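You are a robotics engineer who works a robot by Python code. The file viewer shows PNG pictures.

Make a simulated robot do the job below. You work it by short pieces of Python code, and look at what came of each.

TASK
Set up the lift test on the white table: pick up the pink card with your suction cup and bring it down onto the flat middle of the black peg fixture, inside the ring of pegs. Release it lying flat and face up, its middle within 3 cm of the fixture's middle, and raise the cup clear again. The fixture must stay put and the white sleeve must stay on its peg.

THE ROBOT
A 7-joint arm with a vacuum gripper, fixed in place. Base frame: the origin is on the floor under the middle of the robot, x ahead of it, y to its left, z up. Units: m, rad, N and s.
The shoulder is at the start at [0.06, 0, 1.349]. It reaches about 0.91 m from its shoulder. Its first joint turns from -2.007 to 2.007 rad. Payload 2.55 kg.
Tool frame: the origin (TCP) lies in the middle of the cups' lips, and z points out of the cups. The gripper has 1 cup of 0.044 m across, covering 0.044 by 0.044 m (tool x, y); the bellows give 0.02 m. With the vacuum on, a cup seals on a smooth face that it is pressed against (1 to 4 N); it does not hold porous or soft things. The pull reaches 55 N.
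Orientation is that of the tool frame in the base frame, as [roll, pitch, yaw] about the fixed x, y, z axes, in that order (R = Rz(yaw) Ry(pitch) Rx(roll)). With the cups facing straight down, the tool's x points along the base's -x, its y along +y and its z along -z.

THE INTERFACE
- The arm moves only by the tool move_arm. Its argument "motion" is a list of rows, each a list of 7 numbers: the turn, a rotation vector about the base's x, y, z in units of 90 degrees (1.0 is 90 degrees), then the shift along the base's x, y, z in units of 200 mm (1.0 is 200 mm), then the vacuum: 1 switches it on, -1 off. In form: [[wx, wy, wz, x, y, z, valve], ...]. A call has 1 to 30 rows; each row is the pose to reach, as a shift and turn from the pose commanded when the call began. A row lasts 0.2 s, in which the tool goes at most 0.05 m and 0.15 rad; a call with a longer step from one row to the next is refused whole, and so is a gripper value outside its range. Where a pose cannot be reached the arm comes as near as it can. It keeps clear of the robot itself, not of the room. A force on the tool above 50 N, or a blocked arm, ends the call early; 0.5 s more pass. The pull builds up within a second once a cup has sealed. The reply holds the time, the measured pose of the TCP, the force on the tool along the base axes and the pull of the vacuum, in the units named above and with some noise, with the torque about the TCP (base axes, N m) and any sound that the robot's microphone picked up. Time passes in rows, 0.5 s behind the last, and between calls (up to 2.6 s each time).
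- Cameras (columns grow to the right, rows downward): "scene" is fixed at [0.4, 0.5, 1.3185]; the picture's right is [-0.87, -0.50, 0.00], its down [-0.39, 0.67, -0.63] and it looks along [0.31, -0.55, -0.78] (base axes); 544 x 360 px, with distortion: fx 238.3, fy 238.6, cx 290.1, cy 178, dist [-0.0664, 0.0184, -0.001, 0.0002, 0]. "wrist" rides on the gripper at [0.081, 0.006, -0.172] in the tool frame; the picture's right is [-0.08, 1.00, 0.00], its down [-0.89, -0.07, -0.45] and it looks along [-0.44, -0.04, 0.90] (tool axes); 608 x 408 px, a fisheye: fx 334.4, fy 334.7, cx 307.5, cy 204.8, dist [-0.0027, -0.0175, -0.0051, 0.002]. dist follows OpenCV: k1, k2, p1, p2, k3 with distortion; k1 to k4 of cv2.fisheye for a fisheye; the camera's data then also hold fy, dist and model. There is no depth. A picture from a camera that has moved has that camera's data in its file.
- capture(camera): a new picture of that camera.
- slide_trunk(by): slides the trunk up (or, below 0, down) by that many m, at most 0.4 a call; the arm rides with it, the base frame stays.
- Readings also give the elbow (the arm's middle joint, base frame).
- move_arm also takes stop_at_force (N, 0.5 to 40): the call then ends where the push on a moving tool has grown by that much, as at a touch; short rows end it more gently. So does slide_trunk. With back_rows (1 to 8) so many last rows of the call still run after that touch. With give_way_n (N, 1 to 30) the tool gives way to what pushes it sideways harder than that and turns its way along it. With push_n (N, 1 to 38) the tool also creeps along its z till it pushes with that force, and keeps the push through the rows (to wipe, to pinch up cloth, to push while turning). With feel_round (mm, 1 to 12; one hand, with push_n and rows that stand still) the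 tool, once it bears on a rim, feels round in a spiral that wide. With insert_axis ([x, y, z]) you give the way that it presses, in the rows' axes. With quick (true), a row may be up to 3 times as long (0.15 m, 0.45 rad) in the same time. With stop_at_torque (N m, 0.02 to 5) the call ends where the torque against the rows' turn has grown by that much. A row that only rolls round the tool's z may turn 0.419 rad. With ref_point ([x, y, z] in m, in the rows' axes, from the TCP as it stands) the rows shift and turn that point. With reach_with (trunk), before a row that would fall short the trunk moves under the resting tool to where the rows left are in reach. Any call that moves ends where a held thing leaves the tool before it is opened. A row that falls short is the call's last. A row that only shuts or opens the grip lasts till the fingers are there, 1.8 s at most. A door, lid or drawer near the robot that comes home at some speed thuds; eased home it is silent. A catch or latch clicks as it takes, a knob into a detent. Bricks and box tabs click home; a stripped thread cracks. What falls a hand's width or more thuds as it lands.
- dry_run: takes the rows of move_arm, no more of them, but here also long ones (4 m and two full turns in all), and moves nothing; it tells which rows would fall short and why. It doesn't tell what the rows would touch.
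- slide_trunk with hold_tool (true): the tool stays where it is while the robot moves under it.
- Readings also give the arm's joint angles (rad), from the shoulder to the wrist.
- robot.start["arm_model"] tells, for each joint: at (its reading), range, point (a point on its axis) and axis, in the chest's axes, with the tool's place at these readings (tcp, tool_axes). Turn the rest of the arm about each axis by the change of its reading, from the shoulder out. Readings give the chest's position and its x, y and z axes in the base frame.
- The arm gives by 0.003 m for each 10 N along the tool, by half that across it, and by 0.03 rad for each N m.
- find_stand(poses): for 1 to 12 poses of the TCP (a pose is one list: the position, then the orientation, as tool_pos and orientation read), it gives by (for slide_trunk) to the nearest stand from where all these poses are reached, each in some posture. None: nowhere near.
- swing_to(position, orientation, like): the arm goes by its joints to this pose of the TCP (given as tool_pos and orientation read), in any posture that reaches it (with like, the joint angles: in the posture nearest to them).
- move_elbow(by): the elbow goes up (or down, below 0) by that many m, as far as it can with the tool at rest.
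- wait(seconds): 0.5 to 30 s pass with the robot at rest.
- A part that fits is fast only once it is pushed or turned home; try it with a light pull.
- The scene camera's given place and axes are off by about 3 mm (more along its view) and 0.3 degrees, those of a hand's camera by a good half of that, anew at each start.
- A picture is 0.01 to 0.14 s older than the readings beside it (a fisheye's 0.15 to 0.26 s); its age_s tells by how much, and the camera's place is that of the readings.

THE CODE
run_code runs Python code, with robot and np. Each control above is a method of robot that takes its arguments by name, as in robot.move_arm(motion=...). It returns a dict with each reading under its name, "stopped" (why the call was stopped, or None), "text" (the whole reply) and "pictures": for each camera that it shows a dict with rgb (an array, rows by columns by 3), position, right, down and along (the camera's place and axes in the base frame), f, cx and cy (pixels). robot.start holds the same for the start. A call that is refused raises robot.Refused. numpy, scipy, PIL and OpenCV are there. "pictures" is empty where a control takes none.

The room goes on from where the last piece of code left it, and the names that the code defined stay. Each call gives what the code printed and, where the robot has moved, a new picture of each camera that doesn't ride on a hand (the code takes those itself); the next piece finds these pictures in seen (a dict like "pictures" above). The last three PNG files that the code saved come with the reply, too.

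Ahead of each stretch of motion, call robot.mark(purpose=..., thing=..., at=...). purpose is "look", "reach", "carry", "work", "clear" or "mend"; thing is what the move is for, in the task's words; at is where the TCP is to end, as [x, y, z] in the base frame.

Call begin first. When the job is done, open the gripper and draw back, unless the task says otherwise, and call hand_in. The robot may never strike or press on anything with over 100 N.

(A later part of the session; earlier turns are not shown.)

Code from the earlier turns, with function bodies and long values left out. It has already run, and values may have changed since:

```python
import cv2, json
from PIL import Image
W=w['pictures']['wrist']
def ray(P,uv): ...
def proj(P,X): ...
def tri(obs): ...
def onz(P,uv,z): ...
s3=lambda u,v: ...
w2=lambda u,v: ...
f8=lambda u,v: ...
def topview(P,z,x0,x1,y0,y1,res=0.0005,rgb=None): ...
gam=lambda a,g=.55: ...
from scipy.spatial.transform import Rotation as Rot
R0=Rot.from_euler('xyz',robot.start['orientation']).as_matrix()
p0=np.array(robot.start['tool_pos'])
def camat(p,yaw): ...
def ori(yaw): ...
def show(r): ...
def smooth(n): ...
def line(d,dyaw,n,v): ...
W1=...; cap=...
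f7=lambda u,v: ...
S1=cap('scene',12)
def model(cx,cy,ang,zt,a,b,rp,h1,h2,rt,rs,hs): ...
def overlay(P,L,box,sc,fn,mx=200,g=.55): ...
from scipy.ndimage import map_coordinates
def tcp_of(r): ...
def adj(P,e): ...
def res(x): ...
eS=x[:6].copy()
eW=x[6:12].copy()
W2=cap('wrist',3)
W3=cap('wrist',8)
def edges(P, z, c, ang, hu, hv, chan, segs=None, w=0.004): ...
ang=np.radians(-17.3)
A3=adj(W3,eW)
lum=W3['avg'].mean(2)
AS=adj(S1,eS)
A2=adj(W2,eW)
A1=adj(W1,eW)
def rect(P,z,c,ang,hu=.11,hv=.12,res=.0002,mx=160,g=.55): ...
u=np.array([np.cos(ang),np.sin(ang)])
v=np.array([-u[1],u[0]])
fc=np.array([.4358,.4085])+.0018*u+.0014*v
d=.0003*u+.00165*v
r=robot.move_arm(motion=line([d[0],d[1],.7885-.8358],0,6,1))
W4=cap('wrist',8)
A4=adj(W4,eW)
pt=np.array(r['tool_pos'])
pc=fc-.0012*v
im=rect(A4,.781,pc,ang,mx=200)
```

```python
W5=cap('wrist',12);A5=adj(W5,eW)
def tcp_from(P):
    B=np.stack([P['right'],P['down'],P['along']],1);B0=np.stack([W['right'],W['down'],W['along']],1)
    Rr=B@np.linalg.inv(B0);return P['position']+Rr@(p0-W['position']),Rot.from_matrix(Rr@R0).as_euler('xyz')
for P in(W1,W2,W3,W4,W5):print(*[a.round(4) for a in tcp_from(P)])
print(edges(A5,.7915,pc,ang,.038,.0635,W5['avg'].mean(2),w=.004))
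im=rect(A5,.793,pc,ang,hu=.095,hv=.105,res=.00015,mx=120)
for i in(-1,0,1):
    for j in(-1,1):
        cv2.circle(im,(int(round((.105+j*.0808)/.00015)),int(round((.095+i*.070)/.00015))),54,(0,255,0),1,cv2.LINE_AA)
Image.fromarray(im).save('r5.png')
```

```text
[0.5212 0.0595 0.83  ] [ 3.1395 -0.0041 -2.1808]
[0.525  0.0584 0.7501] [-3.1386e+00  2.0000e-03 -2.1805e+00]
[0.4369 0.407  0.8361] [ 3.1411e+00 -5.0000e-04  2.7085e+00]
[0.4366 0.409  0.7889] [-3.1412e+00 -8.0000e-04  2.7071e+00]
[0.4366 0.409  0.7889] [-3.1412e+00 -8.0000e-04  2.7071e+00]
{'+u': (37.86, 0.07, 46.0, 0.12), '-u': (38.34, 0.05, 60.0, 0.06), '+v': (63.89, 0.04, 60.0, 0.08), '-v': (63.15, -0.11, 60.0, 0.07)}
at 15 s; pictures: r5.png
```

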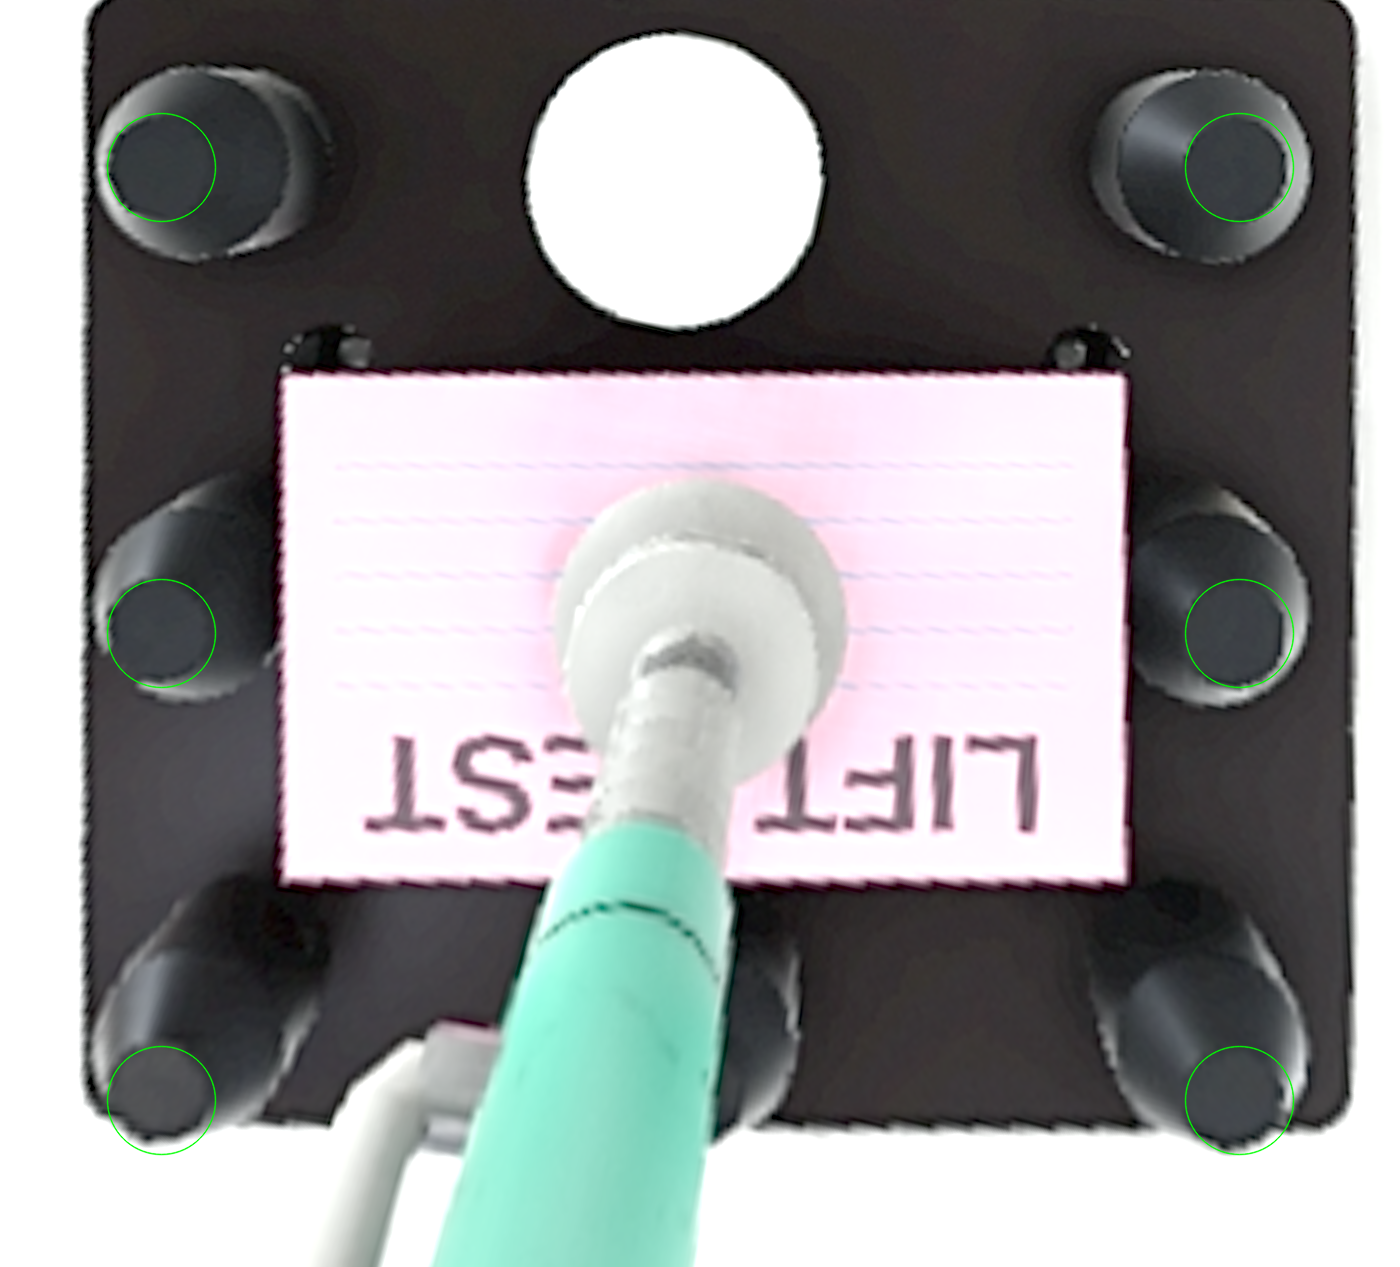

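```python
robot.mark(purpose='carry',thing='pink card',at=[.4364,.4083,.765])
d=-.0007*v
rows=[[0,0,0,float(d[0]/.2),float(d[1]/.2),-.003*i/.2,1] for i in range(1,11)]
r=robot.move_arm(motion=rows,stop_at_force=2.5);show(r)
W6=cap('wrist',8);A6=adj(W6,eW);print(tcp_from(W6))
print(edges(A6,.7675,pc,ang,.038,.0635,W6['avg'].mean(2),w=.004))
Image.fromarray(rect(A6,.7675,pc,ang,mx=200)).save('r6.png')
```

```text
{'stopped': "stopped in row 10: the force on the tool changed by as much as was asked; the commanded pose now lies on the row's line, as far along as the tool got", 'clock': 17.9, 'tool_pos': [0.4366, 0.4089, 0.7644], 'orientation': [-3.142, -0.002, 2.71], 'contact_force': [-0.1, -0.4, 0.5], 'moment': [-0.01, 0.01, 0.0], 'pull': 7.9, 'joint angles': [-0.824, 1.147, 0.333, 0.859, 0.003, 0.799, 1.253], 'elbow': [0.2667, 0.2238, 1.2312]}
(array([0.43761253, 0.40798855, 0.76473688]), array([-3.14021695e+00, -6.39223458e-04,  2.70820269e+00]))
{'+u': (39.07, -0.06, 45.0, 0.11), '-u': (37.1, 0.14, 45.0, 0.06), '+v': (63.12, 0.08, 60.0, 0.11), '-v': (63.78, -0.19, 59.0, 0.09)}
at 18 s; pictures: scene, r6.png
```

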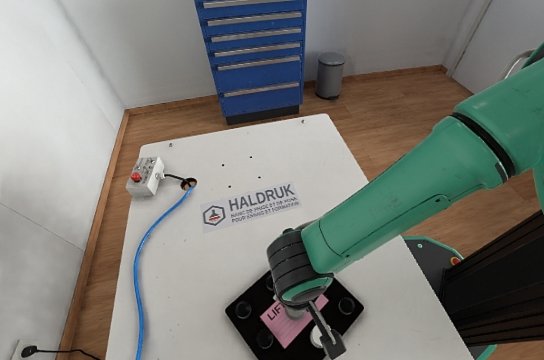

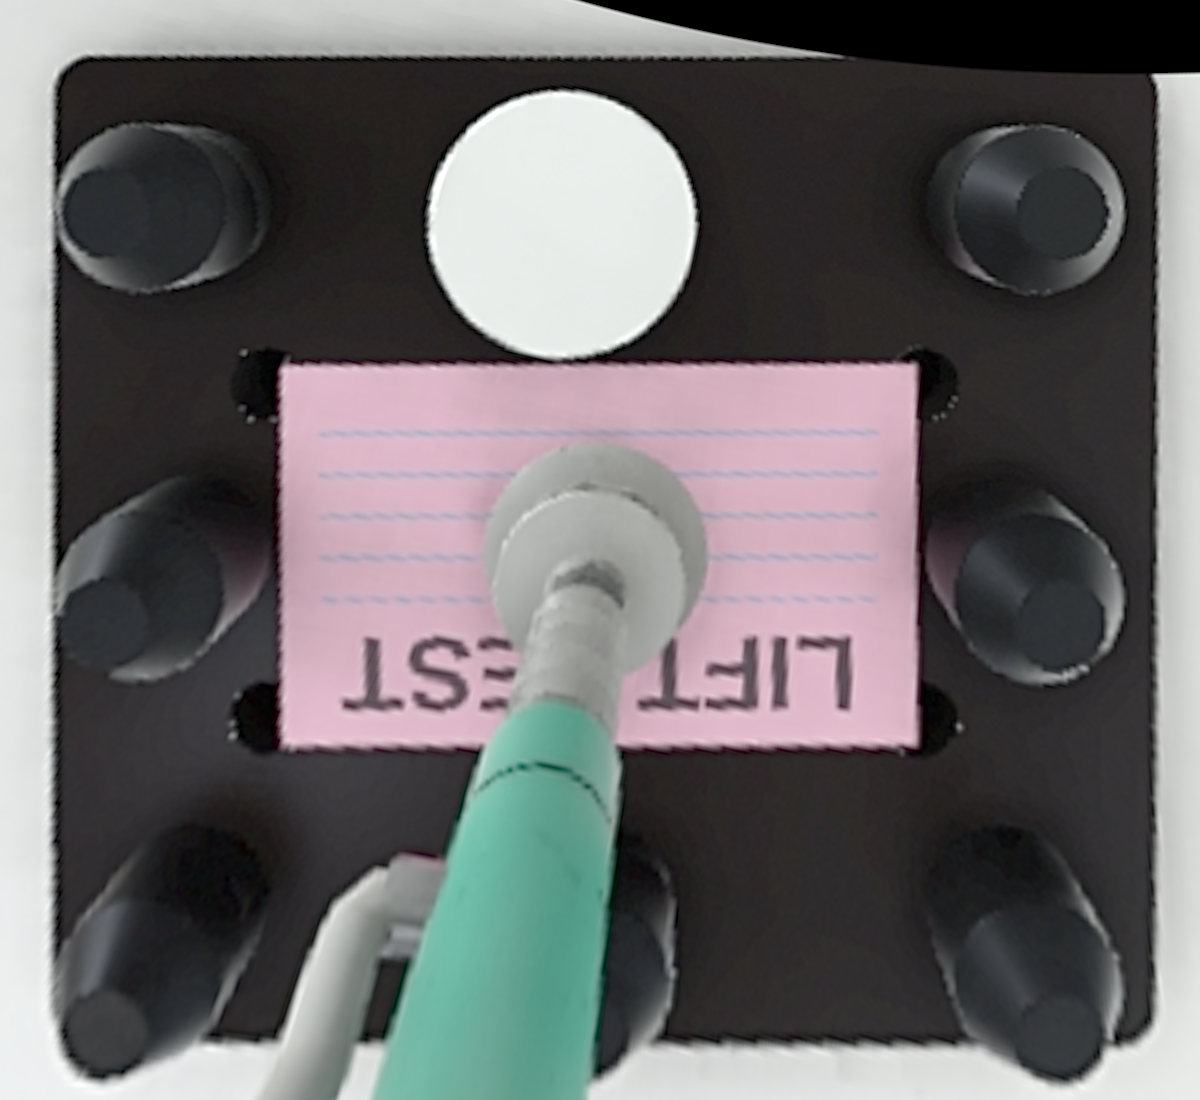

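```python
robot.mark(purpose='clear',thing='pink card',at=[.4368,.4085,.885])
r=robot.move_arm(motion=[[0,0,0,0,0,0,-1]]*2);show(r)
if r['pull']<1:
    r=robot.move_arm(motion=line([0,0,.12],0,8,-1));show(r)
W7=cap('wrist',8);A7=adj(W7,eW)
print('card',edges(A7,.7675,pc,ang,.038,.0635,W7['avg'].mean(2),w=.004))
print('plate',edges(A7,.766,(.4358,.4085),ang,.098,.110,W7['avg'].mean(2),w=.006))
Image.fromarray(rect(A7,.7675,pc,ang,mx=200)).save('r7.png')
Image.fromarray(gam(W7['avg'],.7)).resize((1216,816),Image.BICUBIC).save('w7.png')
```

```text
{'stopped': None, 'clock': 18.7, 'tool_pos': [0.4365, 0.4094, 0.7643], 'orientation': [-3.14, -0.002, 2.71], 'contact_force': [0.0, -0.2, 0.2], 'moment': [0.04, -0.02, 0.03], 'pull': 0.0, 'joint angles': [-0.824, 1.147, 0.333, 0.86, 0.003, 0.801, 1.253], 'elbow': [0.2667, 0.2232, 1.2345]}
{'stopped': None, 'clock': 20.6, 'tool_pos': [0.4372, 0.4107, 0.8846], 'orientation': [3.141, 0.0, 2.708], 'contact_force': [0.1, -0.4, -0.7], 'moment': [0.02, -0.02, 0.01], 'pull': 0.0, 'joint angles': [-0.824, 0.86, 0.325, 1.019, 0.002, 0.934, 1.255], 'elbow': [0.248, 0.2055, 1.3185]}
card {'+u': (39.2, -0.09, 21.0, 0.1), '-u': (37.41, 0.17, 60.0, 0.1), '+v': (64.24, 0.17, 55.0, 0.13), '-v': (63.39, -0.13, 57.0, 0.17)}
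plate {'+u': (102.18, 0.08, 40.0, 0.18), '-u': (97.73, -0.07, 59.0, 0.07), '+v': (113.37, -0.13, 60.0, 0.14), '-v': (110.02, 0.13, 60.0, 0.13)}
at 21 s; pictures: scene, r7.png, w7.png
```

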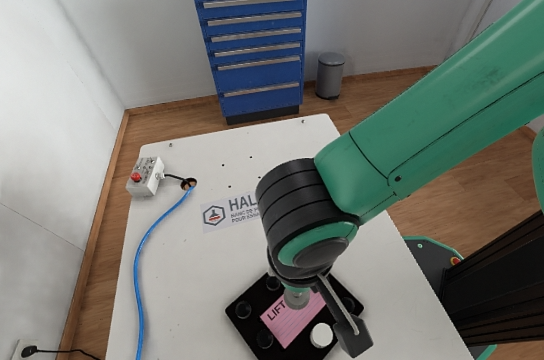

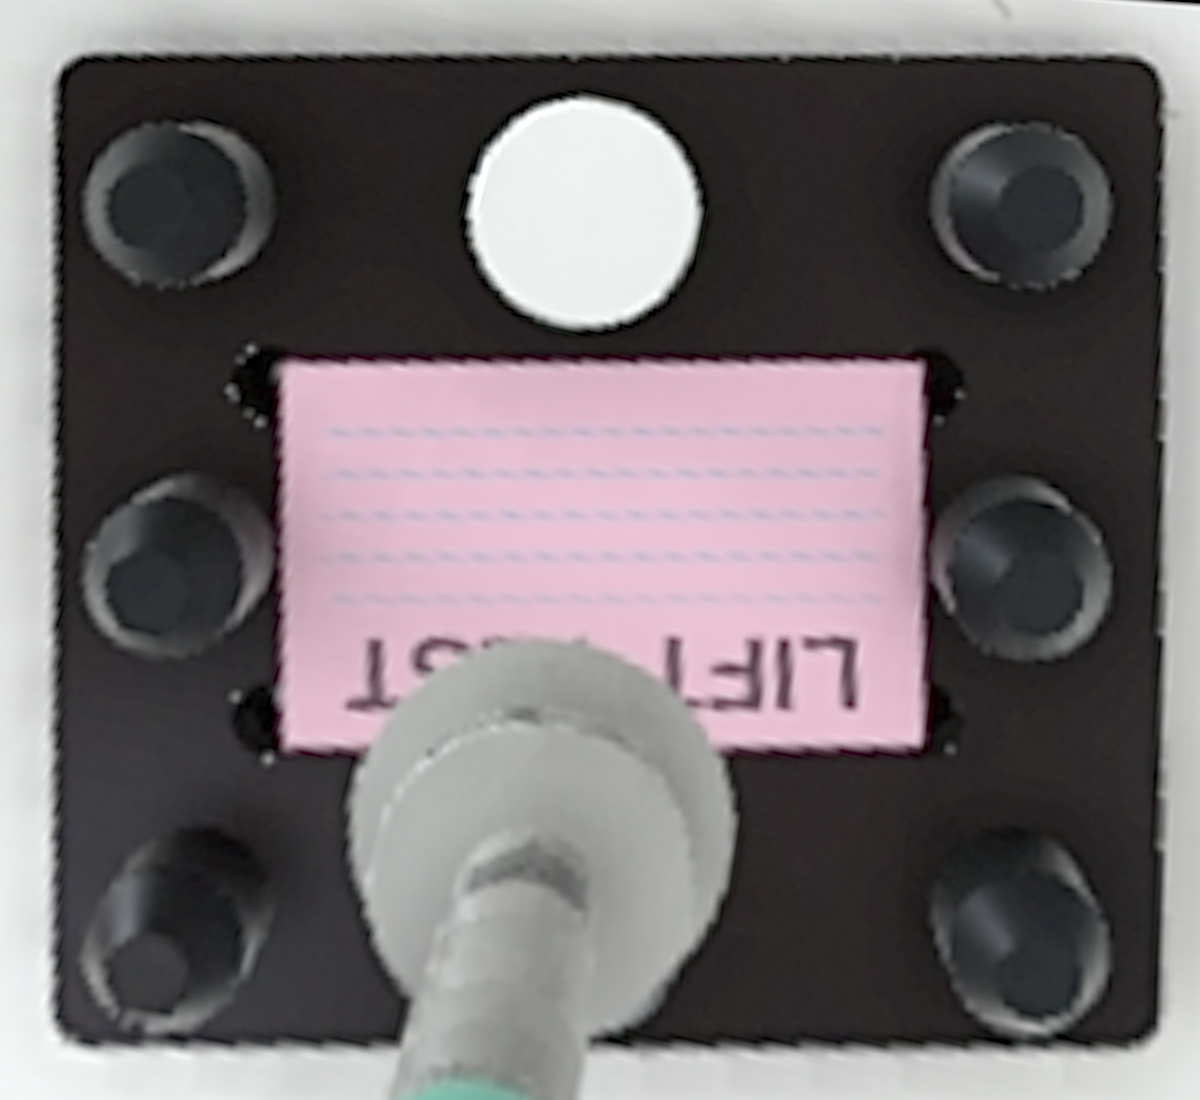

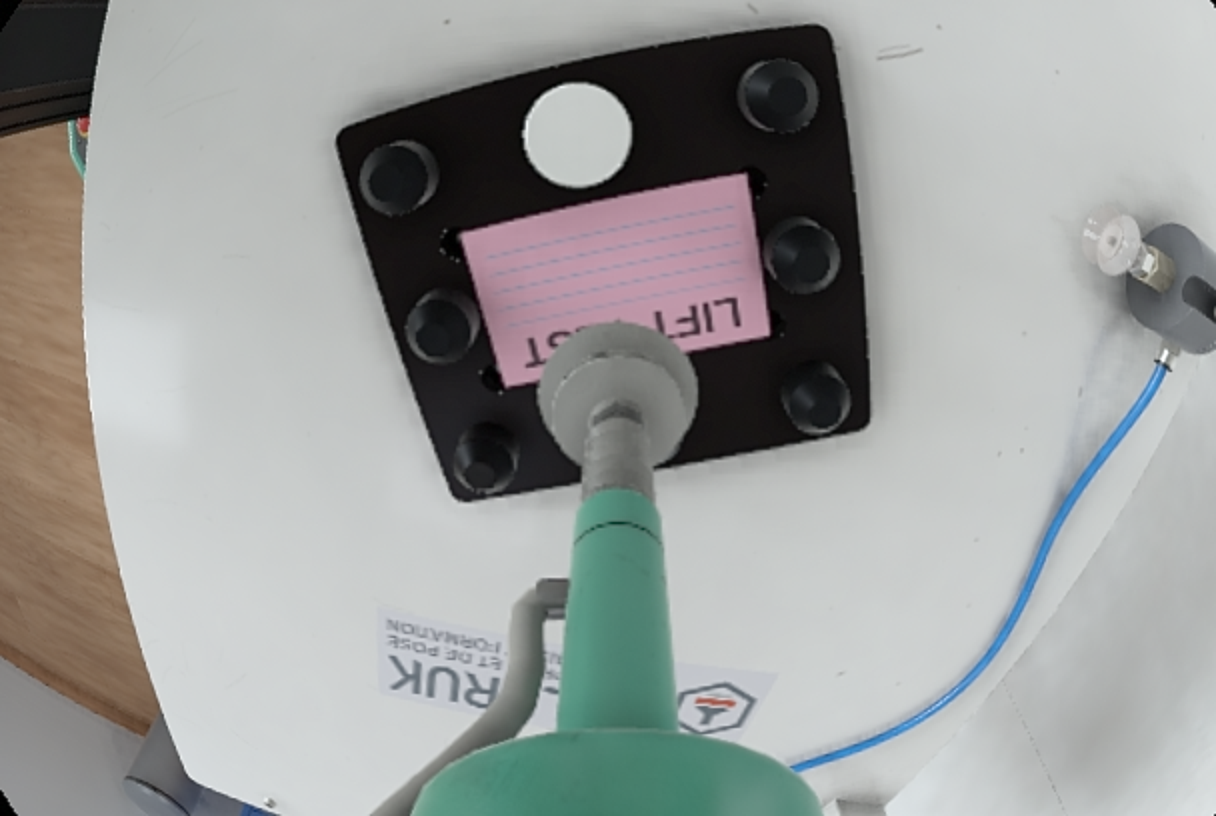

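Request:
hand_in()

```text
Handed in.
```

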